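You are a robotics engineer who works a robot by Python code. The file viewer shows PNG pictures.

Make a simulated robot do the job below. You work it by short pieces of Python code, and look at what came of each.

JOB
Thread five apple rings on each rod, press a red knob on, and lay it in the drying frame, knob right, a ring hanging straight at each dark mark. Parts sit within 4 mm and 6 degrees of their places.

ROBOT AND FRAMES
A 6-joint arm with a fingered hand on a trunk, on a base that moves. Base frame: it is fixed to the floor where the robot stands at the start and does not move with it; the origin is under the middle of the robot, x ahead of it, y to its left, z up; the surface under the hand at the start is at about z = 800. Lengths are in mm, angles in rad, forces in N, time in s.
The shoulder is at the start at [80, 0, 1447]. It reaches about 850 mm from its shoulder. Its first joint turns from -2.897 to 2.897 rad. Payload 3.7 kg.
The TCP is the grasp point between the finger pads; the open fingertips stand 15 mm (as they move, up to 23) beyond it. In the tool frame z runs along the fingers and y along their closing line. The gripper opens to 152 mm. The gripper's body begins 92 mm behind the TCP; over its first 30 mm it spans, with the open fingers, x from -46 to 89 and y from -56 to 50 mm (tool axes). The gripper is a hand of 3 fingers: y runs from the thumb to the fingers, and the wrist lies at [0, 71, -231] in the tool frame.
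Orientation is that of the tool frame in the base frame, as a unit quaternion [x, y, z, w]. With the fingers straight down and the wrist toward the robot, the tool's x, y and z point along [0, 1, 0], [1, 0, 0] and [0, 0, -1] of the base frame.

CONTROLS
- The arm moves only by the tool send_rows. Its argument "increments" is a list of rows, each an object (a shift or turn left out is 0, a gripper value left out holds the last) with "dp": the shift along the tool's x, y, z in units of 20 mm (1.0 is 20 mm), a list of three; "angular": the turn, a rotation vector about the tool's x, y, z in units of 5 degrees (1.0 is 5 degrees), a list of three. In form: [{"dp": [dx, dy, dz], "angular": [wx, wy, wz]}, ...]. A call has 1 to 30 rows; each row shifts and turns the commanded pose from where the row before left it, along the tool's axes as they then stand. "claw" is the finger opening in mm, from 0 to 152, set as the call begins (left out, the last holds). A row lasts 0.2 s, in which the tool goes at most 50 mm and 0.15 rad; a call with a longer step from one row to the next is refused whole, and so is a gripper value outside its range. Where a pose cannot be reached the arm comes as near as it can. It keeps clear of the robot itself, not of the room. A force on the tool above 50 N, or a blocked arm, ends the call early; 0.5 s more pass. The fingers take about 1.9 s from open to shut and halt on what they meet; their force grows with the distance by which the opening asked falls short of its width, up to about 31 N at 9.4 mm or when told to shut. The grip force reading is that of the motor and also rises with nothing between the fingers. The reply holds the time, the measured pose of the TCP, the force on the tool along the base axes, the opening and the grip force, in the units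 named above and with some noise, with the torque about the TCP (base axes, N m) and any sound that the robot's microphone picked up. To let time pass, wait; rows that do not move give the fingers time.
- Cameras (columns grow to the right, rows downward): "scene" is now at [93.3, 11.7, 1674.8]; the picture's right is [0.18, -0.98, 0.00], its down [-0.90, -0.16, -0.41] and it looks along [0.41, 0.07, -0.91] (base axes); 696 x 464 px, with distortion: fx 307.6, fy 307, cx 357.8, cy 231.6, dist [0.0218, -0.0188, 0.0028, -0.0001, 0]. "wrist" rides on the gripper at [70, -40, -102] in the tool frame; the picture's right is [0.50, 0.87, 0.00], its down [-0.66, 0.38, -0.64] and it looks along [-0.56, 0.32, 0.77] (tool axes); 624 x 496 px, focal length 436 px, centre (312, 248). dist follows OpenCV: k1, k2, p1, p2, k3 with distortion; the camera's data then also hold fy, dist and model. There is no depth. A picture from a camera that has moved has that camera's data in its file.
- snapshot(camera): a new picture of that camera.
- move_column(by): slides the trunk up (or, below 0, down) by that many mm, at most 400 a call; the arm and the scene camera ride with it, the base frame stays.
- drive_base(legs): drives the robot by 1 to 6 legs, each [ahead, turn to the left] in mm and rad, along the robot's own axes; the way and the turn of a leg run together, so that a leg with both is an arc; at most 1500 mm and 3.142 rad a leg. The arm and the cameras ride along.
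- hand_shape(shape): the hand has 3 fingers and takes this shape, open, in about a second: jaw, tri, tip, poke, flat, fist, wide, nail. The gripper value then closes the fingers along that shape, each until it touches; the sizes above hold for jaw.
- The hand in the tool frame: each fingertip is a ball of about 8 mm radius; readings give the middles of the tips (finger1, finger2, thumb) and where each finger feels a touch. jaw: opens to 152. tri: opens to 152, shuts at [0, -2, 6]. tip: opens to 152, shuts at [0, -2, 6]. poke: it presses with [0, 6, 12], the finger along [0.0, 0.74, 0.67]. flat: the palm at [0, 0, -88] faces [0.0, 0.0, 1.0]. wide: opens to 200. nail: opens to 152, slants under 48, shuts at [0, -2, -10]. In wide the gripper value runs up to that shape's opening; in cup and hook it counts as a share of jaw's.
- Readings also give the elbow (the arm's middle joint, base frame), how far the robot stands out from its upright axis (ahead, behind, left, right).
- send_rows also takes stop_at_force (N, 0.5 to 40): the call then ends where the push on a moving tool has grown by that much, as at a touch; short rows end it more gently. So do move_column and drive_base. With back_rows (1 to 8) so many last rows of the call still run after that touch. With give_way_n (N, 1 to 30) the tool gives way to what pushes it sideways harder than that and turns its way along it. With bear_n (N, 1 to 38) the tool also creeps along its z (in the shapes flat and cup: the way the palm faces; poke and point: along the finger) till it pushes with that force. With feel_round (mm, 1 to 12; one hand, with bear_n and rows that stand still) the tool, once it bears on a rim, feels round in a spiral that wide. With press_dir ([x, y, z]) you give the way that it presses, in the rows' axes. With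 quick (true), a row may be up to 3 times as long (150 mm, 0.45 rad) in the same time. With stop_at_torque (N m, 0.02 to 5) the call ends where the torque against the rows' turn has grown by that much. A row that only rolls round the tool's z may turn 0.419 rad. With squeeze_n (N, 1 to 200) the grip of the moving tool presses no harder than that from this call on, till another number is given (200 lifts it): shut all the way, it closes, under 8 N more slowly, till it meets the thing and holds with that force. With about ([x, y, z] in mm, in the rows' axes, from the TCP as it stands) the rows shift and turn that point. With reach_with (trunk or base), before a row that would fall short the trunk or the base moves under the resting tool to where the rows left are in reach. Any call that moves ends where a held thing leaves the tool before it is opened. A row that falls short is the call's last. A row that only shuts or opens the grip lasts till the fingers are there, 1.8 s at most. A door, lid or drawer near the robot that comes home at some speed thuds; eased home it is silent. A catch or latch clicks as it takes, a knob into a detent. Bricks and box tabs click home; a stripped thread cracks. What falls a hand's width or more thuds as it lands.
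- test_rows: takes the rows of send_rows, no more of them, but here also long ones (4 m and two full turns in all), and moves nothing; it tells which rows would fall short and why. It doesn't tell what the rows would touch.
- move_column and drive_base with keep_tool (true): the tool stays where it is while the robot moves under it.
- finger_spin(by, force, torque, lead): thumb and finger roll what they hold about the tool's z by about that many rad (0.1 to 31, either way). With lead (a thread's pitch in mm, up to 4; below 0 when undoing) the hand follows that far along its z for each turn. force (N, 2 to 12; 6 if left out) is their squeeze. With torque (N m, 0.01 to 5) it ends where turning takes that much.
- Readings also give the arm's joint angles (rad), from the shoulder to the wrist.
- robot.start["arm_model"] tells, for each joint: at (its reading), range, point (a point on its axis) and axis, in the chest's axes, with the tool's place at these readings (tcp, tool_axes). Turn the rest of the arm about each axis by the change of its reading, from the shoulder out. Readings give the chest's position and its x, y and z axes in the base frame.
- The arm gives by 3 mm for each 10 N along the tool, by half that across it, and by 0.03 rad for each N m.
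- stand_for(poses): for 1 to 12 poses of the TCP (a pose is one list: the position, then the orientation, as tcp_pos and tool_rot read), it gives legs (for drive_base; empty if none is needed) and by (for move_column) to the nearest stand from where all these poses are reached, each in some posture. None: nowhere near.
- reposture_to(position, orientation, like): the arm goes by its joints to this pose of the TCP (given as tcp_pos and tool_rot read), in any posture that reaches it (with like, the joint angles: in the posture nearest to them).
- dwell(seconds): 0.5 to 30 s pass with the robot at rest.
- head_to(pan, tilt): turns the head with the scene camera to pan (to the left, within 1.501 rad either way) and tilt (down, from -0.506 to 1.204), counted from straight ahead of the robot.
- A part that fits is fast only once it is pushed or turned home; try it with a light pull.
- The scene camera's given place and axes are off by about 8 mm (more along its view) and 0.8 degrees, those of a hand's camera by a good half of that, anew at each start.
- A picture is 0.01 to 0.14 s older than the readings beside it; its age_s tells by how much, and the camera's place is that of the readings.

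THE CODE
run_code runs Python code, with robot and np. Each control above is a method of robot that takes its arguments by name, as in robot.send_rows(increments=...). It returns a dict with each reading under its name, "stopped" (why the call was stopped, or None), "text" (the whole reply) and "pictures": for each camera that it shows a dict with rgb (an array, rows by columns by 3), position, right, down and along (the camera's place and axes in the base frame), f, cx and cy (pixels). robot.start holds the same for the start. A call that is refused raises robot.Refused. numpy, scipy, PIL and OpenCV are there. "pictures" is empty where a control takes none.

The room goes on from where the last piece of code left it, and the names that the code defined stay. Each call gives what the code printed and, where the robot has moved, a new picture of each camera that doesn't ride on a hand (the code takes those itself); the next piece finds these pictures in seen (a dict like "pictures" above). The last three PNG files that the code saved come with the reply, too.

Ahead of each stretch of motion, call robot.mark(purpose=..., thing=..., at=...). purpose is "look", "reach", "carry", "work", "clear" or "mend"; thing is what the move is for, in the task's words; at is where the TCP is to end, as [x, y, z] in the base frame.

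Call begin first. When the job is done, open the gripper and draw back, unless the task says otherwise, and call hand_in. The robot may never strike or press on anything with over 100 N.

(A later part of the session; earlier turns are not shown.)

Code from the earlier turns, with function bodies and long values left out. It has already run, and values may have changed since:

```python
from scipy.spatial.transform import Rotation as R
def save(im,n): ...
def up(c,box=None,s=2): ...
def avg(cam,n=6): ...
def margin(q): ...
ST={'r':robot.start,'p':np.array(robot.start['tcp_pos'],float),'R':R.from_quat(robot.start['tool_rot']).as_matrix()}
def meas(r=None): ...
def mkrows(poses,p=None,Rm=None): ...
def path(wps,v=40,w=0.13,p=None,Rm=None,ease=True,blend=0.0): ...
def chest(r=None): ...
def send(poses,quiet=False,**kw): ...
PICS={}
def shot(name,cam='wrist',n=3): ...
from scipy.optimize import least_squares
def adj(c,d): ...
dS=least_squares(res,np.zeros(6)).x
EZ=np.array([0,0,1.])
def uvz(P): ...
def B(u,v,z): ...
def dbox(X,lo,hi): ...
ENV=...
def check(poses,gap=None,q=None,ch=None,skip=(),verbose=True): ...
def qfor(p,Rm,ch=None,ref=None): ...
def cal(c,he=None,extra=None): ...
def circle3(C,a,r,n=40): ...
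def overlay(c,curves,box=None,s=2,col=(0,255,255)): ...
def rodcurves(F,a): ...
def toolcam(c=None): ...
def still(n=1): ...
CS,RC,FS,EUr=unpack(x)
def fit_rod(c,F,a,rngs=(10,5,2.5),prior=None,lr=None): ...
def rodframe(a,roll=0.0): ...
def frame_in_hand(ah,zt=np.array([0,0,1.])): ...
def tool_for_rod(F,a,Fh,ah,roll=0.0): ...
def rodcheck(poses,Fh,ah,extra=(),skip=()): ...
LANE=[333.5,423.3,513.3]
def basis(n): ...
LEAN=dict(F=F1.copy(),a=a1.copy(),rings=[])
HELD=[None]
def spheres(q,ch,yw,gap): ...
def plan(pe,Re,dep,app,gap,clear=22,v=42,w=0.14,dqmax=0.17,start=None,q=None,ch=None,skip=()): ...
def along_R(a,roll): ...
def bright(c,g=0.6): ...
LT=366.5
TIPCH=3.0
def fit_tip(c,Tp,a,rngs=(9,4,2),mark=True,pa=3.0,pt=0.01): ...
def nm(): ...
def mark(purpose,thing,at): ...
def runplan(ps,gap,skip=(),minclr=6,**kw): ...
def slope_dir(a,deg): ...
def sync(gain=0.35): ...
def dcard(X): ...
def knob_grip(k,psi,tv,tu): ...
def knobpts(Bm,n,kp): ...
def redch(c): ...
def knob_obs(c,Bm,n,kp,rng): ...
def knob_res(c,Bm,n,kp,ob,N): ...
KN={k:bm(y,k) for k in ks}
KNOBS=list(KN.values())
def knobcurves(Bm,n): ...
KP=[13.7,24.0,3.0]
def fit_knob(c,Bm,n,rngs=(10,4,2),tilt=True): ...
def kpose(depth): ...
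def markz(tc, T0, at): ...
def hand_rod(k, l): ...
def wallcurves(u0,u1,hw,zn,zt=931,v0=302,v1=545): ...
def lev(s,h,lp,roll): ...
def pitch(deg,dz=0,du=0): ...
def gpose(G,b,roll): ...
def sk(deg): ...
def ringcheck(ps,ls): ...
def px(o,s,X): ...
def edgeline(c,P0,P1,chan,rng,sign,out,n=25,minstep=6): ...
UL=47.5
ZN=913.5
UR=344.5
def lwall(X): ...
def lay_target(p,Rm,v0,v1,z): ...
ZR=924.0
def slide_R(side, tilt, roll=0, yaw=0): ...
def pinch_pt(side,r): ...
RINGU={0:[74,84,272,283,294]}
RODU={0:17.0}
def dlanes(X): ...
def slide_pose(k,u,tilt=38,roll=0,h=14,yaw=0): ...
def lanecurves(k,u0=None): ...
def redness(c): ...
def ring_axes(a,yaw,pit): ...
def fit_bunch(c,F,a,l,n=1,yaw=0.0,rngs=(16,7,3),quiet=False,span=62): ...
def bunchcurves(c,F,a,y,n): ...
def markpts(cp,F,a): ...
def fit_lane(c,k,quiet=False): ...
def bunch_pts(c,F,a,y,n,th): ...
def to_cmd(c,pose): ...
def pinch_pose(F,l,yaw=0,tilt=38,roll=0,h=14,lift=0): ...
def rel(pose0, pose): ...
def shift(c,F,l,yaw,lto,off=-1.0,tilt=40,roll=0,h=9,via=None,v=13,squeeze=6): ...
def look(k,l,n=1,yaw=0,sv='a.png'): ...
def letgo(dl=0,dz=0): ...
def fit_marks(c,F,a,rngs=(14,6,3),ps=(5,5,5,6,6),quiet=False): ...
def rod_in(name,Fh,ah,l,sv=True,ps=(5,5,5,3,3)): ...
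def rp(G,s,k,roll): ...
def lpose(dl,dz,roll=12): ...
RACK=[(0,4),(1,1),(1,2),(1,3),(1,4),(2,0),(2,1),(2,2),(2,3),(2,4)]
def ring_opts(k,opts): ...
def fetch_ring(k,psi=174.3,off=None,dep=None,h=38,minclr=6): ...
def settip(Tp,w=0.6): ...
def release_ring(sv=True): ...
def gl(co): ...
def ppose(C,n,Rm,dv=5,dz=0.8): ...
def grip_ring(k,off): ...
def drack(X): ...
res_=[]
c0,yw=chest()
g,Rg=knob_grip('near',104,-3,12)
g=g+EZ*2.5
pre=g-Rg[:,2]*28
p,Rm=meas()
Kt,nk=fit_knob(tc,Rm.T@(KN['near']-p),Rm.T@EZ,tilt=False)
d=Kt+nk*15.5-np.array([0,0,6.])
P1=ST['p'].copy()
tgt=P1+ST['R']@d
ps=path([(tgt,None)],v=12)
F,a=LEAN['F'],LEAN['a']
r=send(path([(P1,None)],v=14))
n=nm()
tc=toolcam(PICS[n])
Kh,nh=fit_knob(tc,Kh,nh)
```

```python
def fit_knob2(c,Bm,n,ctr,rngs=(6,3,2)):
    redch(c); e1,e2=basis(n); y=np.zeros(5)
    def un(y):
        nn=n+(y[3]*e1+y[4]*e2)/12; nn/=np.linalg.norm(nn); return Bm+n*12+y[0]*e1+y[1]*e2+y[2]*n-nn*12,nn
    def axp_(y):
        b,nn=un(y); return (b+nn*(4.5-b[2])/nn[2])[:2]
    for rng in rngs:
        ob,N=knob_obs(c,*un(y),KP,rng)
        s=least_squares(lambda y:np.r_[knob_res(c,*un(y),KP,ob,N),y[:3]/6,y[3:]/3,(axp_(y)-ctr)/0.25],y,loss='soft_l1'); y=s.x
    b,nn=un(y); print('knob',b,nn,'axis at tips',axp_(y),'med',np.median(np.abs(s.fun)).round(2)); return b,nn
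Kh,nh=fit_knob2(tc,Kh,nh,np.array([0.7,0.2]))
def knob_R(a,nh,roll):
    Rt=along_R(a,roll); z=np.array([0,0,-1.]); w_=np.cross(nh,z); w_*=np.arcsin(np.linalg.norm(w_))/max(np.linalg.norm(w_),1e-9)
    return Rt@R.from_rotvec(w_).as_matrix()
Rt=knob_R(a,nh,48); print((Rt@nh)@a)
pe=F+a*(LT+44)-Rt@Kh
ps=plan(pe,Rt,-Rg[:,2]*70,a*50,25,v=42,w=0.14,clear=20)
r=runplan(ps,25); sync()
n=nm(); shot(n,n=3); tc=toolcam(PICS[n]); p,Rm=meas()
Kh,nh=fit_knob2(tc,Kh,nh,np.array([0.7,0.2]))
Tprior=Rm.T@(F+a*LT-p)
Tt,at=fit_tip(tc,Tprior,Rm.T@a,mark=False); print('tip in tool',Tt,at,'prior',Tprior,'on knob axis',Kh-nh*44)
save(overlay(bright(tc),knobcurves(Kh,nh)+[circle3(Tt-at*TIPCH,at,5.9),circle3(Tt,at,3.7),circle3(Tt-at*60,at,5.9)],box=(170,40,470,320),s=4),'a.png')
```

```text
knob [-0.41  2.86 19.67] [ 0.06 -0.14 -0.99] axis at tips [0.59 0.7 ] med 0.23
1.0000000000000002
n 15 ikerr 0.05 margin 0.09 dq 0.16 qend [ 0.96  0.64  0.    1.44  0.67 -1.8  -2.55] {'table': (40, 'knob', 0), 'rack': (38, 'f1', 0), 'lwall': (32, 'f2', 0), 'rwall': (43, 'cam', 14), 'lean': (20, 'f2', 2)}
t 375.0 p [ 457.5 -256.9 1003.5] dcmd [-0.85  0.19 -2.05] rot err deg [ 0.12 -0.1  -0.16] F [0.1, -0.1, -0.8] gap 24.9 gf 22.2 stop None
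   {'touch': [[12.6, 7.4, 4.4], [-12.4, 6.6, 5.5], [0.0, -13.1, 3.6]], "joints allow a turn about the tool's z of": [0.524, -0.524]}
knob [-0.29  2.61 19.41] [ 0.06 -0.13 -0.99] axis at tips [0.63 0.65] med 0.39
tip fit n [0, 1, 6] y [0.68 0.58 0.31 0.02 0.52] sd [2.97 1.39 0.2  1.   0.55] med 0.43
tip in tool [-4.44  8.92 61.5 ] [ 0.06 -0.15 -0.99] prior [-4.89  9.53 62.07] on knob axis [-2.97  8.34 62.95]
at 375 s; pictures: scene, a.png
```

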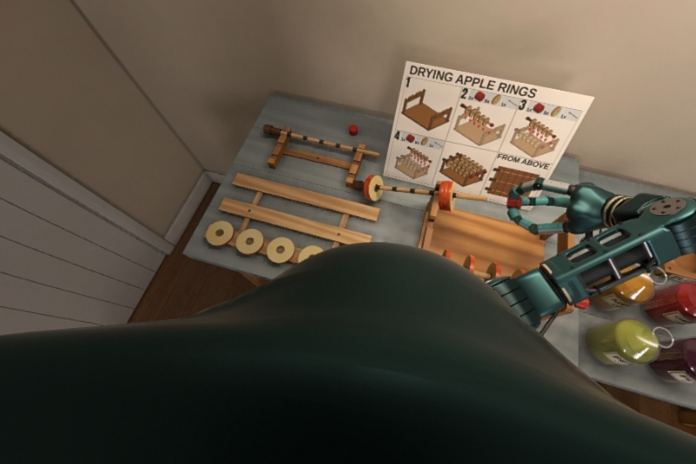

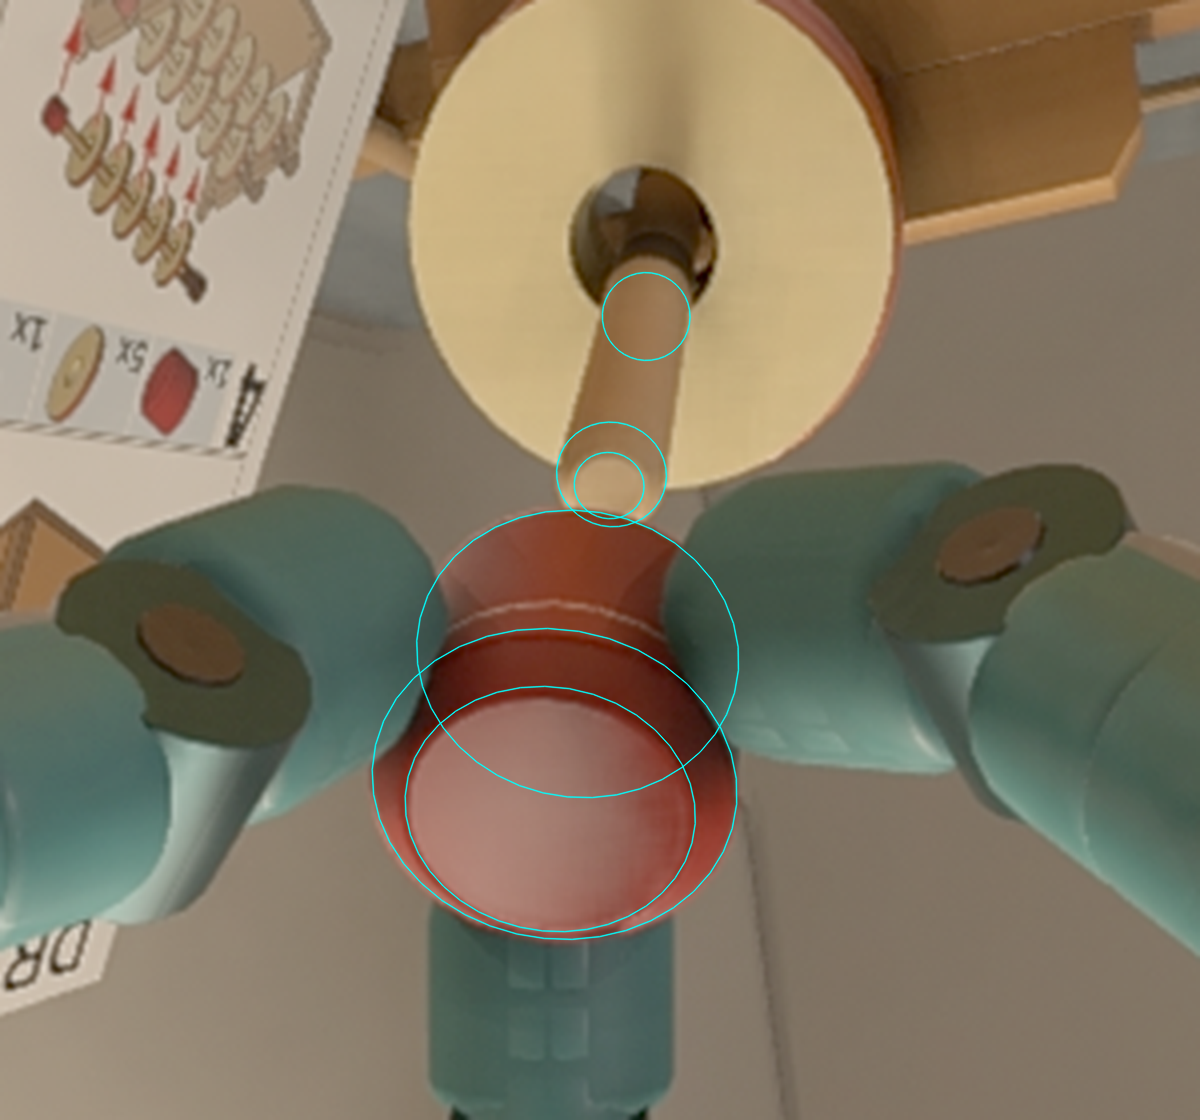

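```python
def press_knob(Te,at,Kh):
    mark('work','red knob',LEAN['F']+LEAN['a']*(LT+2))
    P0,Rk=ST['p'].copy(),ST['R'].copy()
    kp=lambda depth:P0+Rk@(Te-Kh-at*depth)
    send(path([(kp(-20),None),(kp(-4),None)],v=16),quiet=True)
    r=send(path([(kp(10),None)],v=3.5,ease=False),stop_at_force=8)
    if r['stopped']: return r
    r=send(path([(kp(15),None)],v=3,ease=False)+path([(kp(22.5),None)],v=2,ease=False,p=kp(15))+[(kp(22.5),Rk)]*2,stop_at_force=16)
    p,Rm=meas(); print('depth',-(Rk.T@(p-P0)-(Te-Kh))@at,'F tool',Rm.T@np.array(r.get('mean force',r['ft_force'])))
    return r
r=press_knob(0.6*Tt+0.4*Tprior,Rm.T@a,Kh)
n=nm(); shot(n,n=3); tc=toolcam(PICS[n]); K2,n2=fit_knob2(tc,Kh,nh,np.array([0.7,0.2]))
save(overlay(bright(tc),knobcurves(K2,n2),box=(150,0,490,320),s=3),'a.png')
print('mark edge z',markz(tc,K2,n2),'-> depth',LT-297.3-(markz(tc,K2,n2)-K2[2]))
```

```text
t 377.5 p [ 471.4 -212.2  983.3] dcmd [-0.28 -1.16  1.1 ] rot err deg [ 0.06  0.02 -0.07] F [0.7, -0.1, -0.5] gap 25.6 gf 21.7 stop None
   {'touch': [[12.2, 7.3, 3.8], [-11.9, 6.7, 5.2], [-0.6, -13.5, 3.9]], "joints allow a turn about the tool's z of": [0.524, -0.524]}
t 379.2 p [ 473.3 -204.4  978.4] dcmd [-1.37 -4.09  1.88] rot err deg [ 0.04 -0.08 -0.41] F [-1.8, -4.5, 1.2] gap 26.0 gf 21.5 stop None
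   {'mean force': [-0.97, -5.03, 1.57], 'touch': [[12.9, 7.5, 4.2], [-11.3, 7.5, 5.9], [-0.4, -12.7, 3.6]], "joints allow a turn about the tool's z of": [0.524, -0.524], 'heard': 'snap'}
depth 17.80710264637823 F tool [ 0.69 -1.68 -5.04]
knob [-0.34  2.57 19.05] [ 0.07 -0.14 -0.99] axis at tips [0.74 0.54] med 0.22
mark edge z 73.75 -> depth 14.50418063949408
at 379 s; pictures: scene, a.png
```

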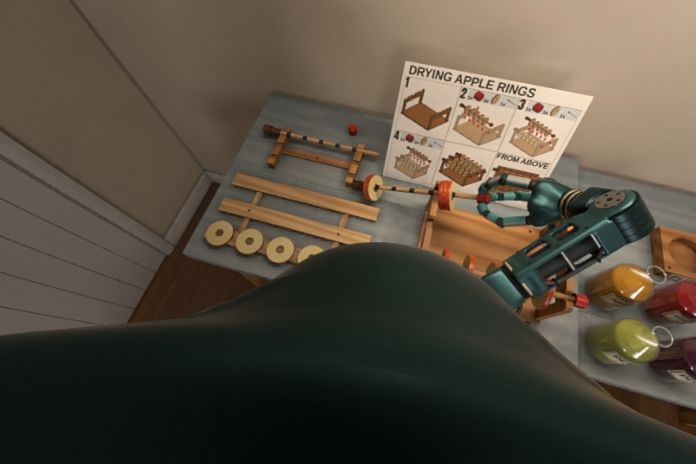

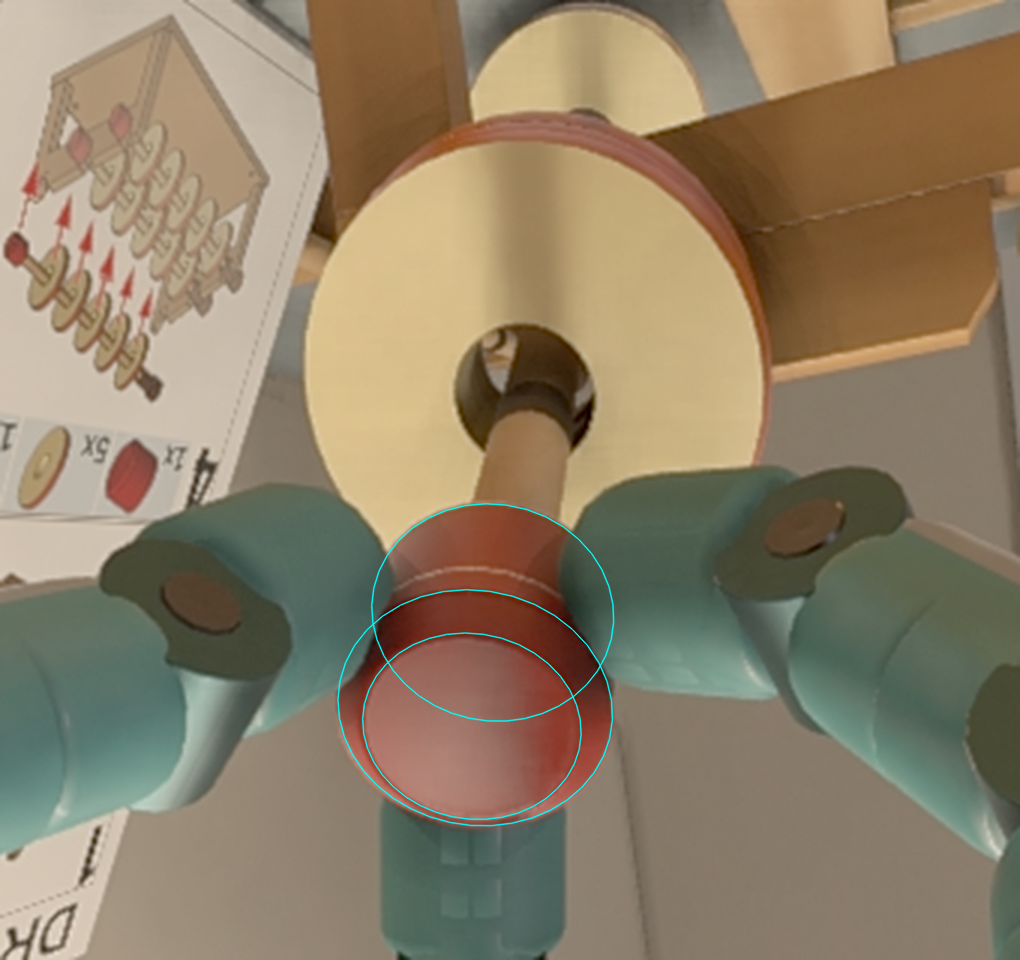

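```python
LEAN['knob']=8; LG=186
def to_loaded_grip():
    F,a=LEAN['F'],LEAN['a']; Fh,ah=hand_rod(1,LG); gR,RR=tool_for_rod(F,a,Fh,ah,0)
    mark('clear','red knob',ST['p']+a*30)
    send(still(2),claw=38,quiet=True); HELD[0]=None
    pre_=path([(ST['p']+a*17,None)],v=17,ease=False)
    mark('reach','rod',gR)
    ps=pre_+plan(gR-RR[:,2]*40,RR,a*40+EZ*10,-RR[:,2]*50,38,start=pre_[-1],clear=18)
    r=runplan(ps,38,minclr=-8); sync()
    n=nm(); shot(n,n=3); tc=toolcam(PICS[n]); p,Rm=meas()
    Ft,at=fit_marks(tc,Rm.T@(F-p),Rm.T@a); Ft,at=fit_rod(tc,Ft,at,(4,2)); print('rod',uvz(p+Rm@Ft),uvz(Rm@at),'old',uvz(F),uvz(a))
    save(overlay(bright(tc),rodcurves(Ft,at)),'a.png'); return Ft,at
Ft,at=to_loaded_grip()
```

```text
n 15 ikerr 0.05 margin 0.09 dq 0.16 qend [-0.29  0.58  0.    1.31 -1.19 -1.88 -2.04] {'lwall': (34, 'f2', 12), 'rwall': (44, 'cam', 0), 'lean': (3, 'f0', 0)}
t 384.5 p [526.3 -28.2 935.7] dcmd [-0.71  0.21 -0.3 ] rot err deg [-0.19 -0.08 -0.08] F [-0.8, -0.7, -0.1] gap 39.6 gf 0.1 stop None
   {"joints allow a turn about the tool's z of": [0.175, -1.047]}
marks n [14, 18, 18, 11, 0] y [ 1.44  0.44 -1.42 -0.28  1.18] sd [0.09 0.18 0.06 0.47 0.21] med 0.27
rod fit n 53 y [-0.07  0.11 -0.17  0.26 -0.37] sd [0.1  0.13 0.24 0.31 0.45] med 0.25
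rod [-165.95  545.56  809.6 ] [ 0.88 -0.15  0.45] old [-167.49  547.68  810.29] [ 0.88 -0.16  0.45]
at 384 s; pictures: scene, a.png
```

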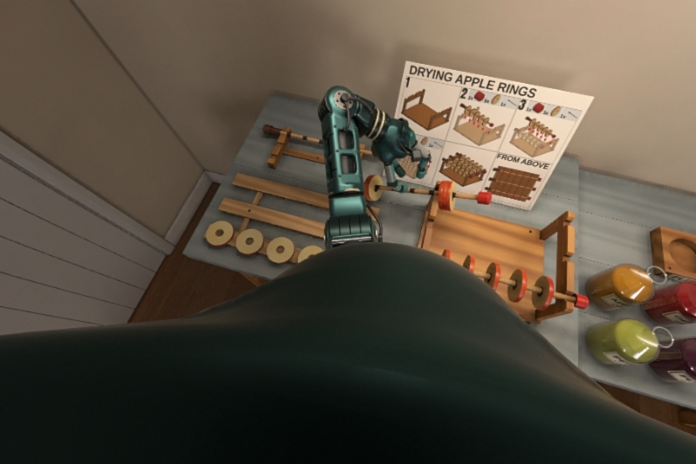

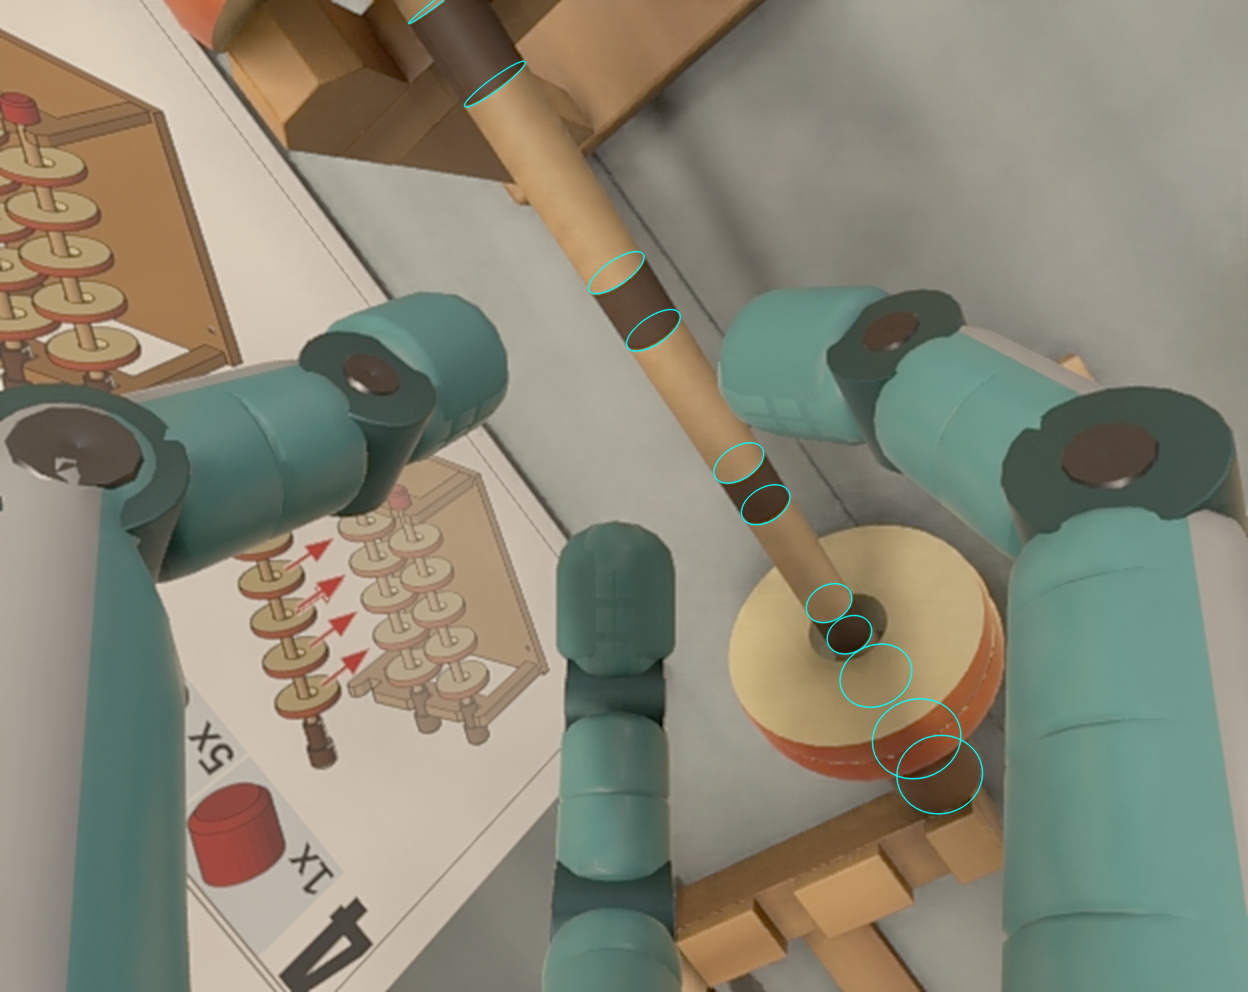

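```python
def grip_loaded(Ft,at,zr=7.0):
    Fh,ah=hand_rod(1,LG); Fh=Fh+[0,0,zr-6.6]; G=Fh+ah*LG
    Rn=ST['R']@R.from_rotvec(np.cross(ah,at)).as_matrix()
    pn=ST['p']+ST['R']@(Ft+at*LG)-Rn@(G+[0,0,0.6])
    ps=path([(pn-Rn[:,2]*14,Rn),(pn,Rn)],v=14); send(ps+[ps[-1]],quiet=True)
    F2,a2=rod_in(nm(),Fh,ah,LG,sv=False); e=F2+a2*LG-G; e-=ah*(e@ah); print('err',e)
    if abs(e[2])>0.6 or np.linalg.norm(e)>1.6:
        send([(ST['p']+ST['R']@e,ST['R'])]*3,quiet=True); F2,a2=rod_in(nm(),F2-e,a2,LG,sv=False)
    assert 6.2<(F2+a2*LG)[2]<8.1
    r=send(still(9),claw=10,squeeze_n=13); print(r['fingertips'])
    return rod_in(nm(),F2,a2,LG)
Fh,ah=grip_loaded(Ft,at)
```

```text
rod fit n 58 y [-0.06  0.04 -0.13  0.14 -0.29] sd [0.06 0.08 0.13 0.22 0.27] med 0.3
grip point [5.16 1.73 6.58] dir [ 50.2  -86.48  -0.68] | foot [-165.7   544.89  810.22] tip [128.6  494.74 962.2 ]
err [ 0.46  0.27 -0.42]
t 388.4 p [523.2 -46.4 899.8] dcmd [ 1.76  0.45 -1.2 ] rot err deg [ 0.27 -0.17  0.08] F [2.5, -1.3, 0.4] gap 14.9 gf 13.1 stop None
   {'mean force': [1.27, -0.93, 0.02], 'touch': [[10.8, 6.7, 6.1], [-2.0, 5.9, 3.0], [4.2, -6.1, 3.3]], "joints allow a turn about the tool's z of": [0.349, -1.047]}
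[[16.4, 9.3, 7.1], [-6.9, 3.9, 3.2], [-0.2, -9.1, 3.3]]
rod fit n 53 y [-0.04  0.06 -0.12 -0.06 -0.26] sd [0.06 0.08 0.13 0.23 0.28] med 0.3
grip point [7.15 2.43 5.17] dir [ 49.57 -86.84  -1.27] | foot [-166.58  543.75  810.5 ] tip [127.24 496.14 964.21]
at 388 s; pictures: scene, a.png
```

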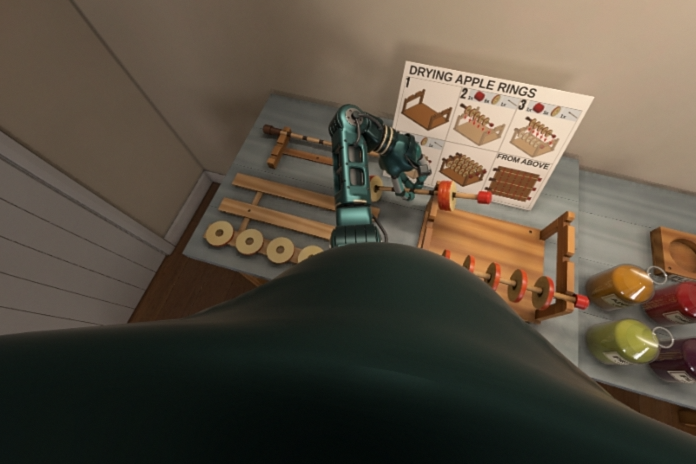

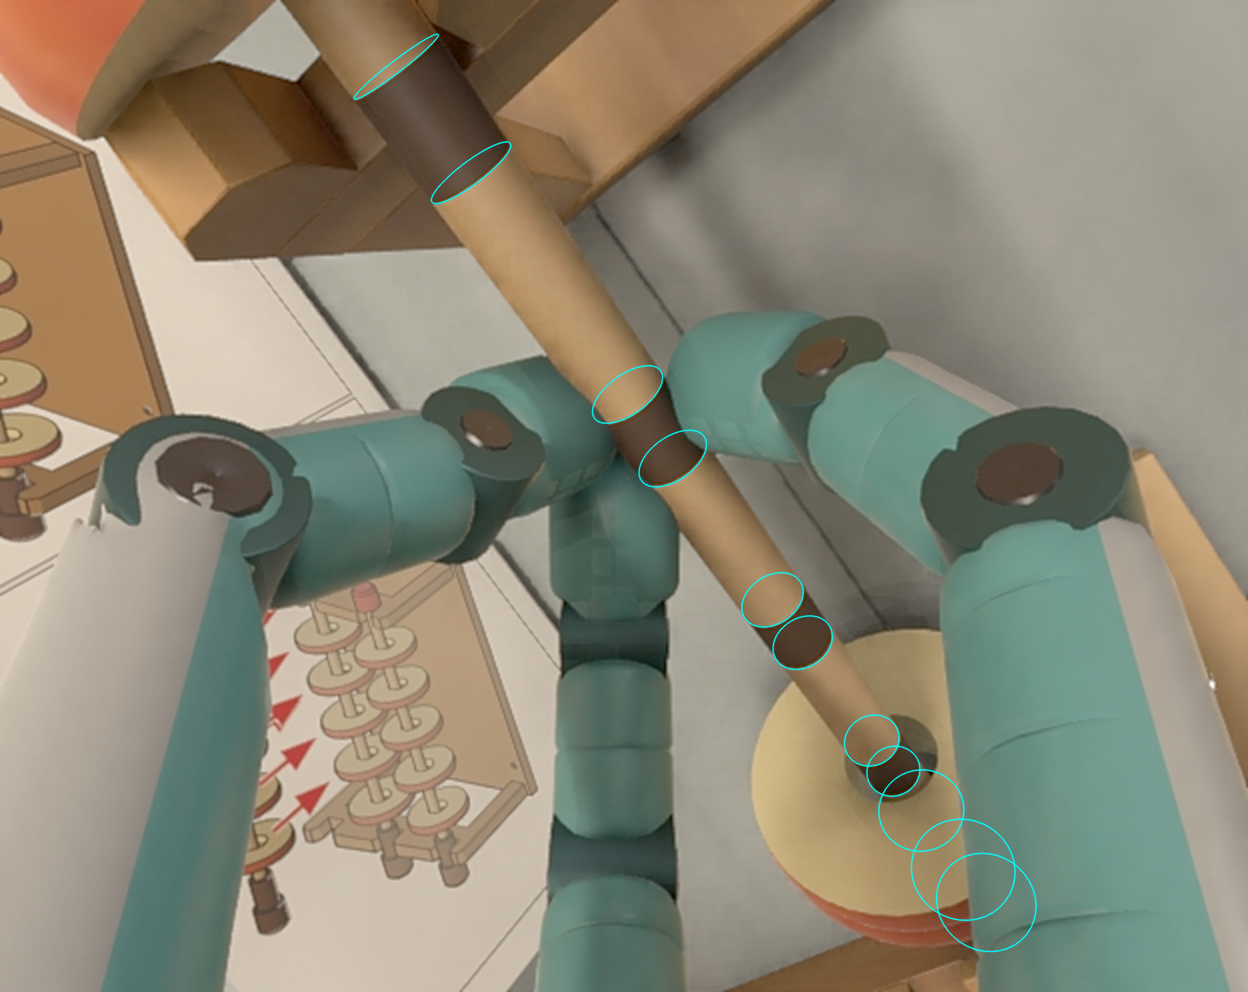

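```python
def gpose(G,b,roll): return tool_for_rod(G-b*LG,b,Fh,ah,roll)
def level():
    G0=ST['p']+ST['R']@(Fh+ah*LG); aw=ST['R']@ah; hz=slope_dir(aw,0); s0=np.degrees(np.arcsin(aw[2]))
    M0=rodframe(aw,0).T@ST['R']@frame_in_hand(ah); roll0=np.degrees(np.arctan2(M0[2,1],M0[1,1])); print(uvz(G0),s0,roll0)
    LW=[gpose(G0+EZ*dz+hz*dh,slope_dir(aw,s),roll0+ro) for dz,dh,s,ro in ((7,6,s0-3.5,0.5),(17,6,16,2),(29,7,8,5),(50,13,0,8))]
    mark('carry','rod with rings',B(203,LANE[len(RINGU)],931))
    ps=path(LW[:1],v=3.5,w=0.02,ease=False); ps+=path(LW[1:],v=8,w=0.035,p=ps[-1][0],Rm=ps[-1][1])
    check(ps,gap=12,skip=('lean',)); rodcheck(ps,Fh,ah,skip=('lean',))
    return send(ps+[ps[-1]],stop_at_force=None) if False else send(ps+[ps[-1]])
r=level()
Fh6,ah6=rod_in(nm(),Fh,ah,LG)
```

```text
[ -2.81 515.59 897.08] 27.61959786939048 -0.32719706040728697
n 18 ikerr 0.0 margin 0.14 dq 0.04 qend [-0.04  0.41  0.    1.88 -0.74 -1.87 -2.13] {'lwall': (12, 'f2', 10)}
rod clearance {'table': (4.6, 4, 0), 'rack': (36.2, 16, 0), 'stand': (-4.8, 4, 0), 'lwall': (-1.4, 250, 6)}
t 392.7 p [518.  -60.6 955.2] dcmd [1.25 0.76 1.99] rot err deg [-0.09  0.25  0.14] F [0.1, 0.7, -2.4] gap 14.8 gf 12.5 stop None
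   {'touch': [[12.4, 7.2, 6.1], [-2.1, 3.7, 3.1], [2.3, -4.7, 3.4]], "joints allow a turn about the tool's z of": [0.175, -0.873]}
rod fit n 52 y [-0.03  0.08 -0.07  0.24 -0.07] sd [0.07 0.08 0.14 0.23 0.28] med 0.29
grip point [7.37 2.82 5.09] dir [ 48.57 -87.37  -2.62] | foot [-175.03  541.96  945.85] tip [156.19 492.12 951.75]
at 393 s; pictures: scene, a.png
```

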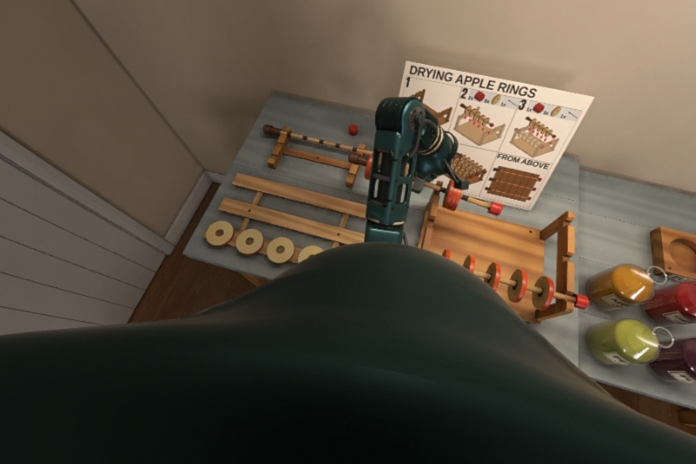

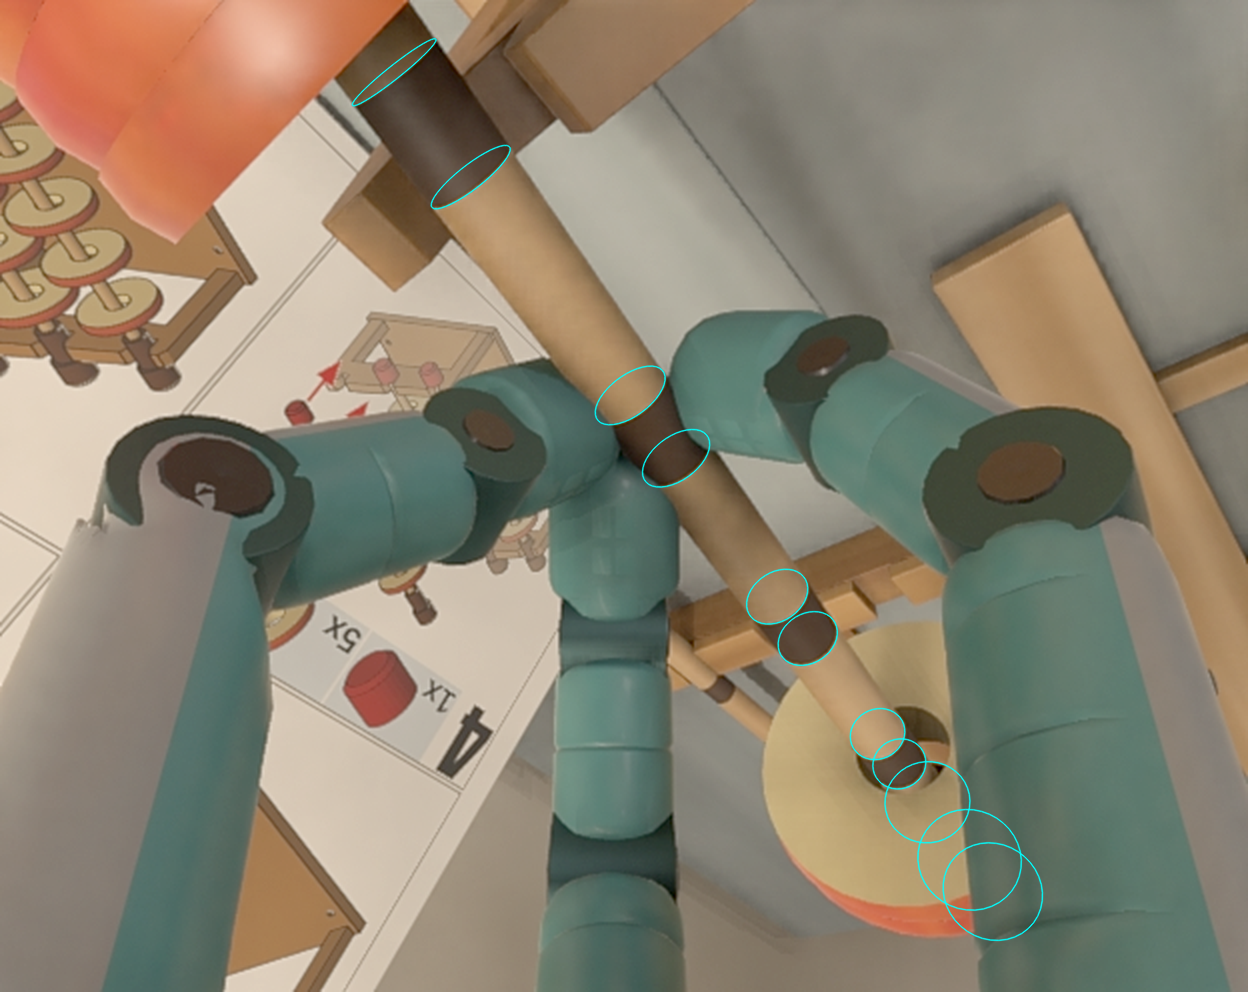

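```python
Fh,ah=Fh6,ah6; LEAN['F']=None; sync(0.6)
V=LANE[1]
CW=[gpose(B(32,507,979),sk(8),10),gpose(B(118,462,987),sk(4),8),gpose(B(201,V+3,985),sk(0.2),3),gpose(B(203,V,951),sk(0.15),0)]
ps=path(CW,v=18,w=0.05,blend=0.7); check(ps,gap=12); rodcheck(ps,Fh,ah); ringcheck(ps,[59,68,258,267,276])
print(robot.test_rows(increments=mkrows(ps))['text'][:30])
r=send(ps+[ps[-1]]*2); sync(0.6)
n=nm(); Fh,ah=rod_in(n,Fh,ah,LG,sv=False); p,Rm=meas()
c=cal(PICS[n]); save(overlay(bright(c),wallcurves(UL,UL+14,11.5,ZN,935)+lanecurves(0)),'a.png')
Sc=adj(avg('scene',8),dS)
save(overlay(bright(Sc,0.7),wallcurves(UR+2.5,UR+16.5,7,918,935)+[circle3(p+Rm@(Fh+ah*l),Rm@ah,14) for l in (350.5,372)],(440,200,620,360),6),'b.png')
```

```text
n 16 ikerr 0.0 margin 0.1 dq 0.06 qend [ 0.55  0.34  0.    2.05 -0.37 -1.79 -2.71] {'lwall': (20, 'f2', 0), 'lanes': (37, 'f0', 15)}
rod clearance {'lwall': (9.5, 34, 15), 'rwall': (10.0, 328, 15)}
ring clearance {'lwall': (8.1, 13), 'lanes': (22.7, 15)}
every row is in reach
fingerti
t 396.4 p [ 408.2 -243.7  954.8] dcmd [-1.22  0.21 -1.32] rot err deg [ 0.24 -0.31  0.09] F [-0.4, -0.2, -0.9] gap 14.8 gf 13.1 stop None
   {'mean force': [0.24, 0.02, -1.82], 'touch': [[12.2, 7.0, 6.1], [-2.4, 4.0, 2.9], [3.0, -3.9, 2.7]], "joints allow a turn about the tool's z of": [0.524, -0.349]}
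rod fit n 45 y [-0.05  0.07 -0.1   0.19 -0.22] sd [0.07 0.12 0.15 0.31 0.33] med 0.34
grip point [7.39 2.82 5.09] dir [ 48.89 -87.17  -3.4 ] | foot [ 16.91 423.47 949.06] tip [351.91 421.87 950.1 ]
at 396 s; pictures: scene, a.png, b.png
```

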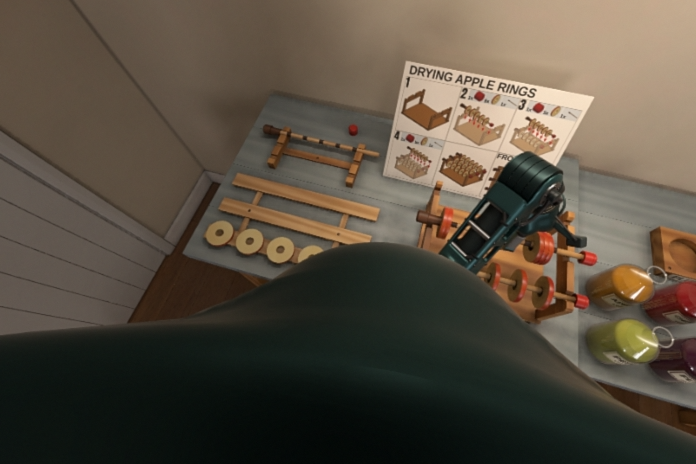

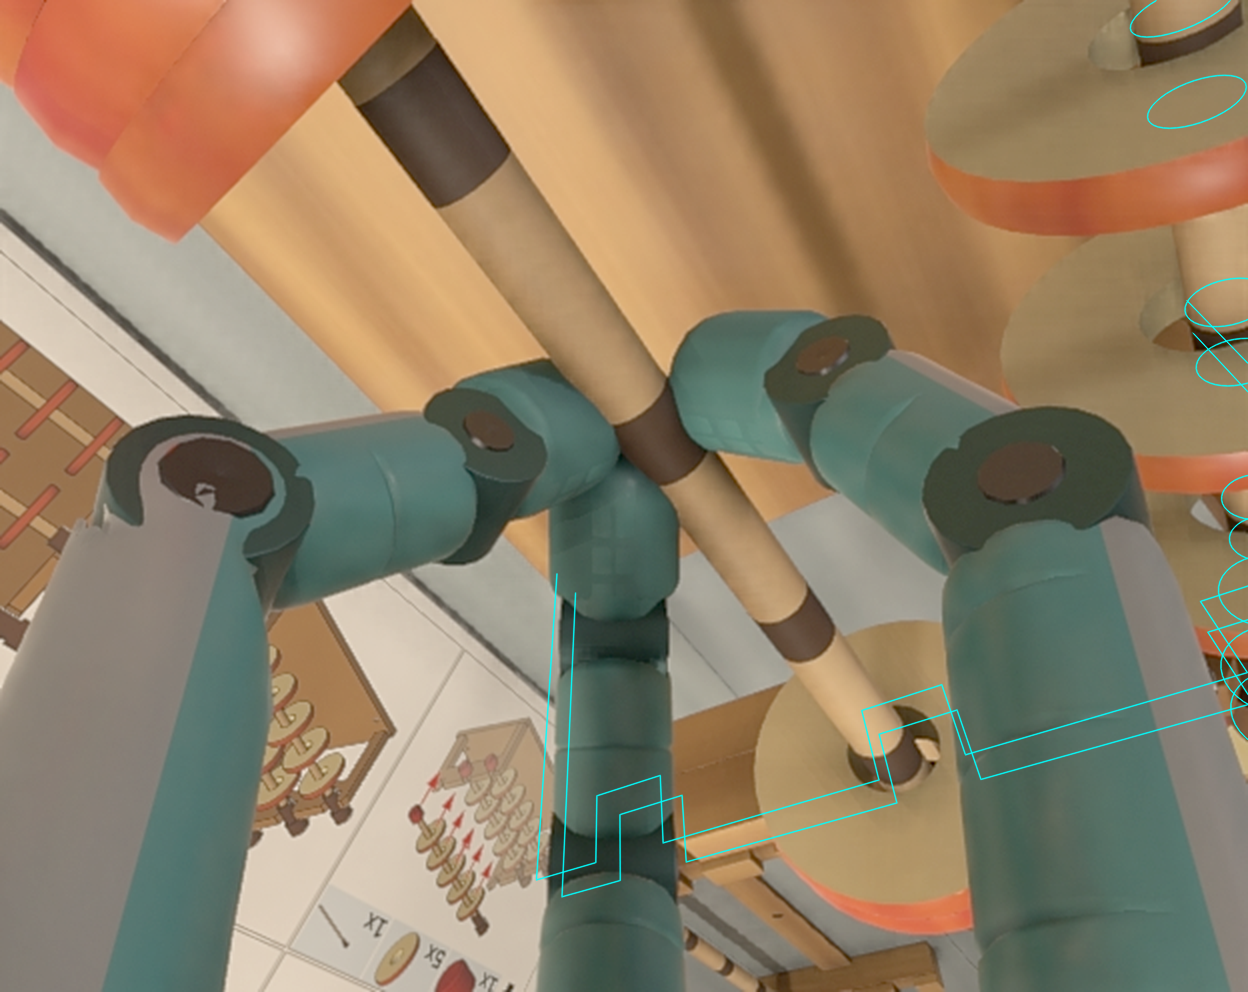

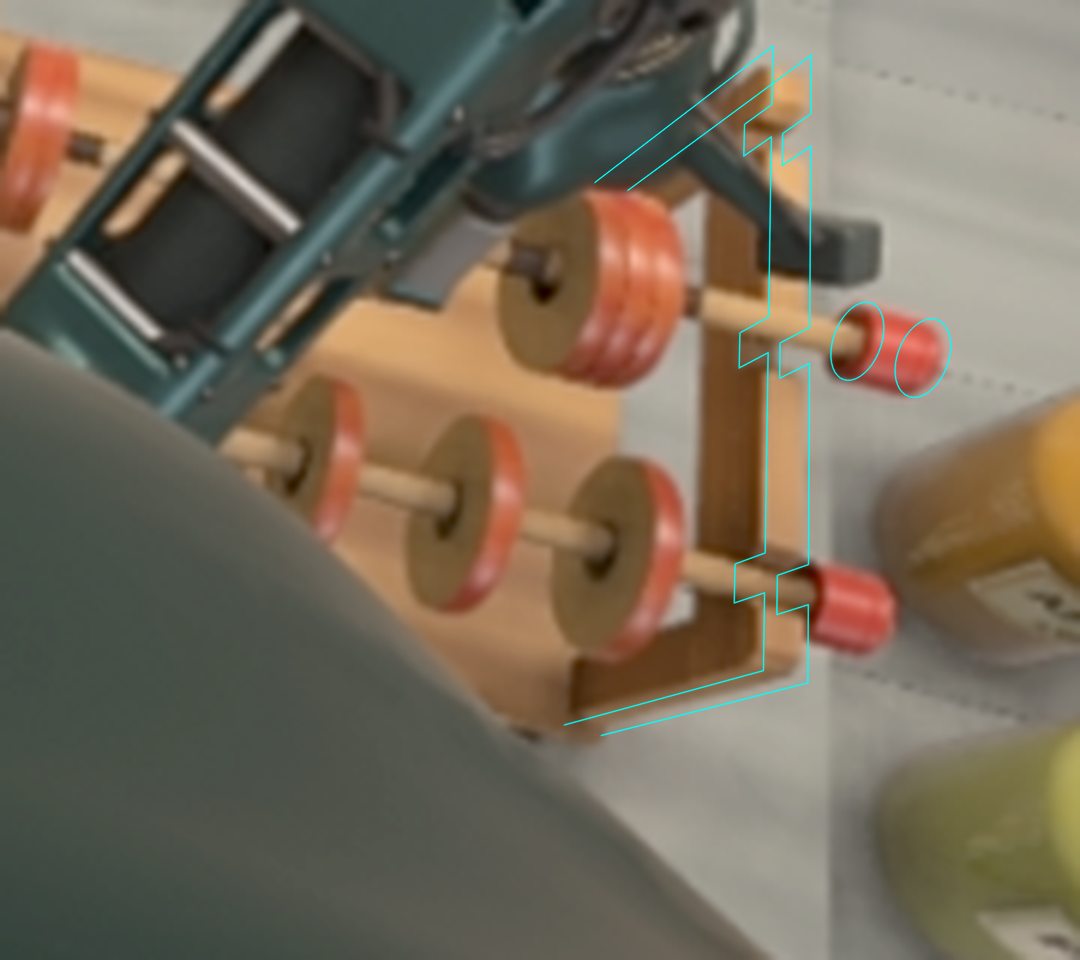

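```python
UF=16.6
w1=lay_target(p,Rm,424.4,423.4,945); w2=lay_target(p,Rm,424.4,423.4,923.3)
print(uvz(w1[0]-ST['p']),uvz(w2[0]-ST['p']))
ps=path([w1,w2],v=5); check(ps,gap=12)
r=send(ps+[w2]*3,stop_at_force=7)
Fh8,ah8=rod_in(nm(),Fh,ah,LG,sv=False); print(uvz(r.get('mean force',r['ft_force'])),r['wrist_torque'])
Sc=adj(avg('scene',8),dS); save(up(bright(Sc,0.7),(400,170,620,350),5),'b.png')
```

```text
[-0.31  1.2  -4.63] [ -0.31   1.2  -26.33]
n 7 ikerr 0.04 margin 0.23 dq 0.01 qend [ 0.55  0.3   0.    2.   -0.36 -1.7  -2.68] {'lanes': (21, 'f0', 6)}
t 398.6 p [ 410.6 -243.8  930.3] dcmd [ 0.69 -0.2   1.3 ] rot err deg [-0.05 -0.14 -0.03] F [-0.8, 0.5, 0.0] gap 14.8 gf 13.2 stop None
   {'mean force': [-0.35, 0.83, 0.39], 'touch': [[11.7, 7.0, 5.5], [-1.8, 3.6, 3.5], [2.8, -4.1, 3.4]], "joints allow a turn about the tool's z of": [0.698, -0.349]}
rod fit n 42 y [-0.05  0.02 -0.15  0.22 -0.28] sd [0.07 0.12 0.15 0.31 0.33] med 0.25
grip point [7.51 2.93 4.91] dir [ 48.7  -87.29  -3.05] | foot [ 16.74 425.29 925.39] tip [351.74 424.44 925.26]
[-0.79 -0.43  0.39] [-0.01, 0.01, 0.0]
at 399 s; pictures: scene, b.png
```

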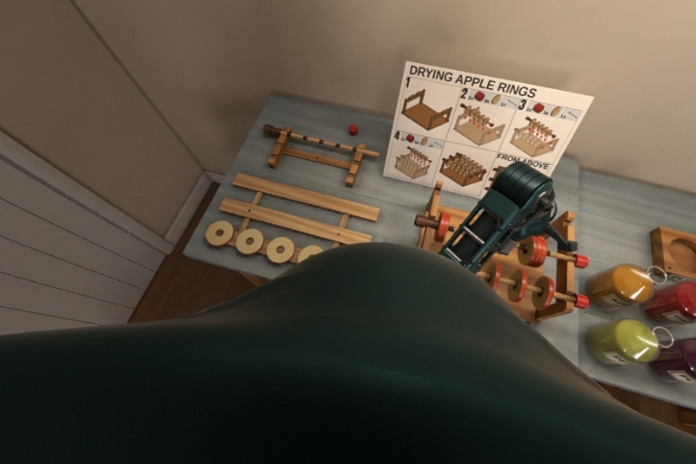

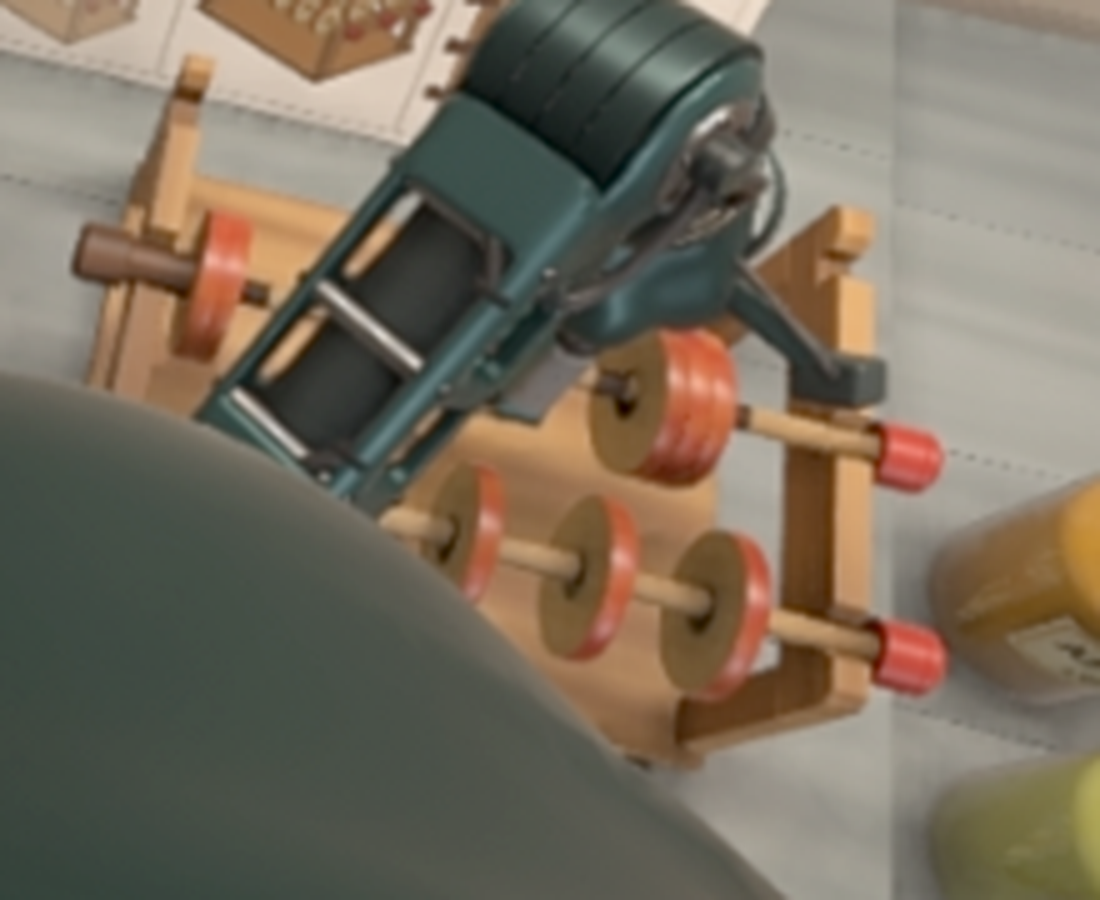

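```python
LANE[1]=424.2; RODU[1]=16.8; RINGU[1]=[76,85,278,287,296]
def lane_clear(k,tilt,roll,h,gap,ls,yaw=0):
    Fl=B(RODU[k],LANE[k],ZR); sv={j:RINGU[j] for j in RINGU}; out=[]; mg=9; wl=99; nb=99
    for l in ls:
        w=pinch_pose(Fl,l,yaw,tilt,roll,h); q=qfor(*w); n_,X,rr=spheres(q,*chest(),gap); mg=min(mg,margin(q)); wl=min(wl,(lwall(X)-rr).min())
        RINGU.pop(k); nb=min(nb,(dlanes(X)-rr).min()); RINGU.update(sv)
    return round(float(mg),2),round(float(wl),1),round(float(nb),1)
for roll in (-10,-15,-20,-25):
    print(roll,'right',lane_clear(1,40,roll,9,88,np.arange(186,292,9)),lane_clear(1,40,roll,9,88,[255,262,270],10),'ring2',lane_clear(1,40,roll,9,88,np.arange(91,136,8)))
for tilt,roll,h in ((28,-10,12),(28,-15,12),(20,-10,12),(20,-15,14),(15,-10,14),(12,-12,12),(24,-12,16),(28,-5,14),(28,0,14)):
    print(tilt,roll,h,'ring1 open',lane_clear(1,tilt,roll,h,88,[58.5]),'end',lane_clear(1,tilt,roll,h,88,[70,82]))
```

```text
-10 right (0.39, 44.9, 2.6) (0.72, 46.7, 0.8) ring2 (0.16, 3.4, 2.6)
-15 right (0.39, 44.5, 6.5) (0.69, 45.1, 5.3) ring2 (0.16, -1.7, 6.5)
-20 right (0.38, 45.5, 9.9) (0.64, 43.3, 10.0) ring2 (0.16, -5.5, 9.9)
-25 right (0.37, 47.5, 13.2) (0.6, 41.2, 14.6) ring2 (0.15, -6.1, 13.2)
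28 -10 12 ring1 open (0.04, -10.8, 17.8) end (0.06, -2.4, 5.9)
28 -15 12 ring1 open (0.03, -13.0, 19.5) end (0.05, -6.7, 8.9)
20 -10 12 ring1 open (-0.0, -8.7, 18.1) end (0.02, 0.6, 6.1)
20 -15 14 ring1 open (-0.02, -11.4, 20.9) end (0.0, -1.5, 10.4)
15 -10 14 ring1 open (-0.03, -6.0, 19.1) end (-0.01, 2.5, 7.3)
12 -12 12 ring1 open (-0.06, -8.1, 19.0) end (-0.03, 2.9, 7.5)
24 -12 16 ring1 open (0.01, -8.1, 20.5) end (0.03, -1.0, 9.3)
28 -5 14 ring1 open (0.05, -7.5, 17.1) end (0.08, 0.3, 3.7)
28 0 14 ring1 open (0.07, -3.5, 16.0) end (0.09, 3.6, 0.6)
at 399 s; pictures: none, as the robot has not moved
```

```python
for tilt,roll,h in ((28,6,12),(28,10,12),(24,6,13),(28,12,10),(22,4,14)):
    print(tilt,roll,h,'ring1 start',lane_clear(1,tilt,roll,h,87,[58.5]))
for tilt,roll,h in ((28,-10,12),(28,-14,12),(24,-12,12),(28,-18,11),(32,-14,11),(32,-18,10),(34,-15,10),(38,-14,10),(40,-14,10)):
    print(tilt,roll,h,'ring1 end',lane_clear(1,tilt,roll,h,87,[81.6]),'ring2 start',lane_clear(1,tilt,roll,h,87,[92]))
```

```text
28 6 12 ring1 start (0.09, -7.6, 12.8)
28 10 12 ring1 start (0.1, -10.7, 10.3)
24 6 13 ring1 start (0.08, -7.0, 13.5)
28 12 10 ring1 start (0.12, -12.5, 8.2)
22 4 14 ring1 start (0.06, -5.1, 15.6)
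28 -10 12 ring1 end (0.09, 6.1, 6.3) ring2 start (0.11, 14.2, 6.1)
28 -14 12 ring1 end (0.08, 3.6, 8.7) ring2 start (0.1, 11.6, 8.8)
24 -12 12 ring1 end (0.06, 7.3, 7.6) ring2 start (0.08, 15.7, 7.7)
28 -18 11 ring1 end (0.07, 0.0, 10.6) ring2 start (0.09, 8.1, 10.7)
32 -14 11 ring1 end (0.1, 0.2, 8.0) ring2 start (0.12, 8.3, 8.1)
32 -18 10 ring1 end (0.1, -3.0, 9.9) ring2 start (0.12, 4.0, 10.0)
34 -15 10 ring1 end (0.11, -2.5, 8.0) ring2 start (0.13, 5.0, 8.1)
38 -14 10 ring1 end (0.13, -4.6, 7.3) ring2 start (0.15, 2.4, 7.0)
40 -14 10 ring1 end (0.14, -6.0, 7.2) ring2 start (0.16, 0.7, 6.8)
at 399 s; pictures: none, as the robot has not moved
```

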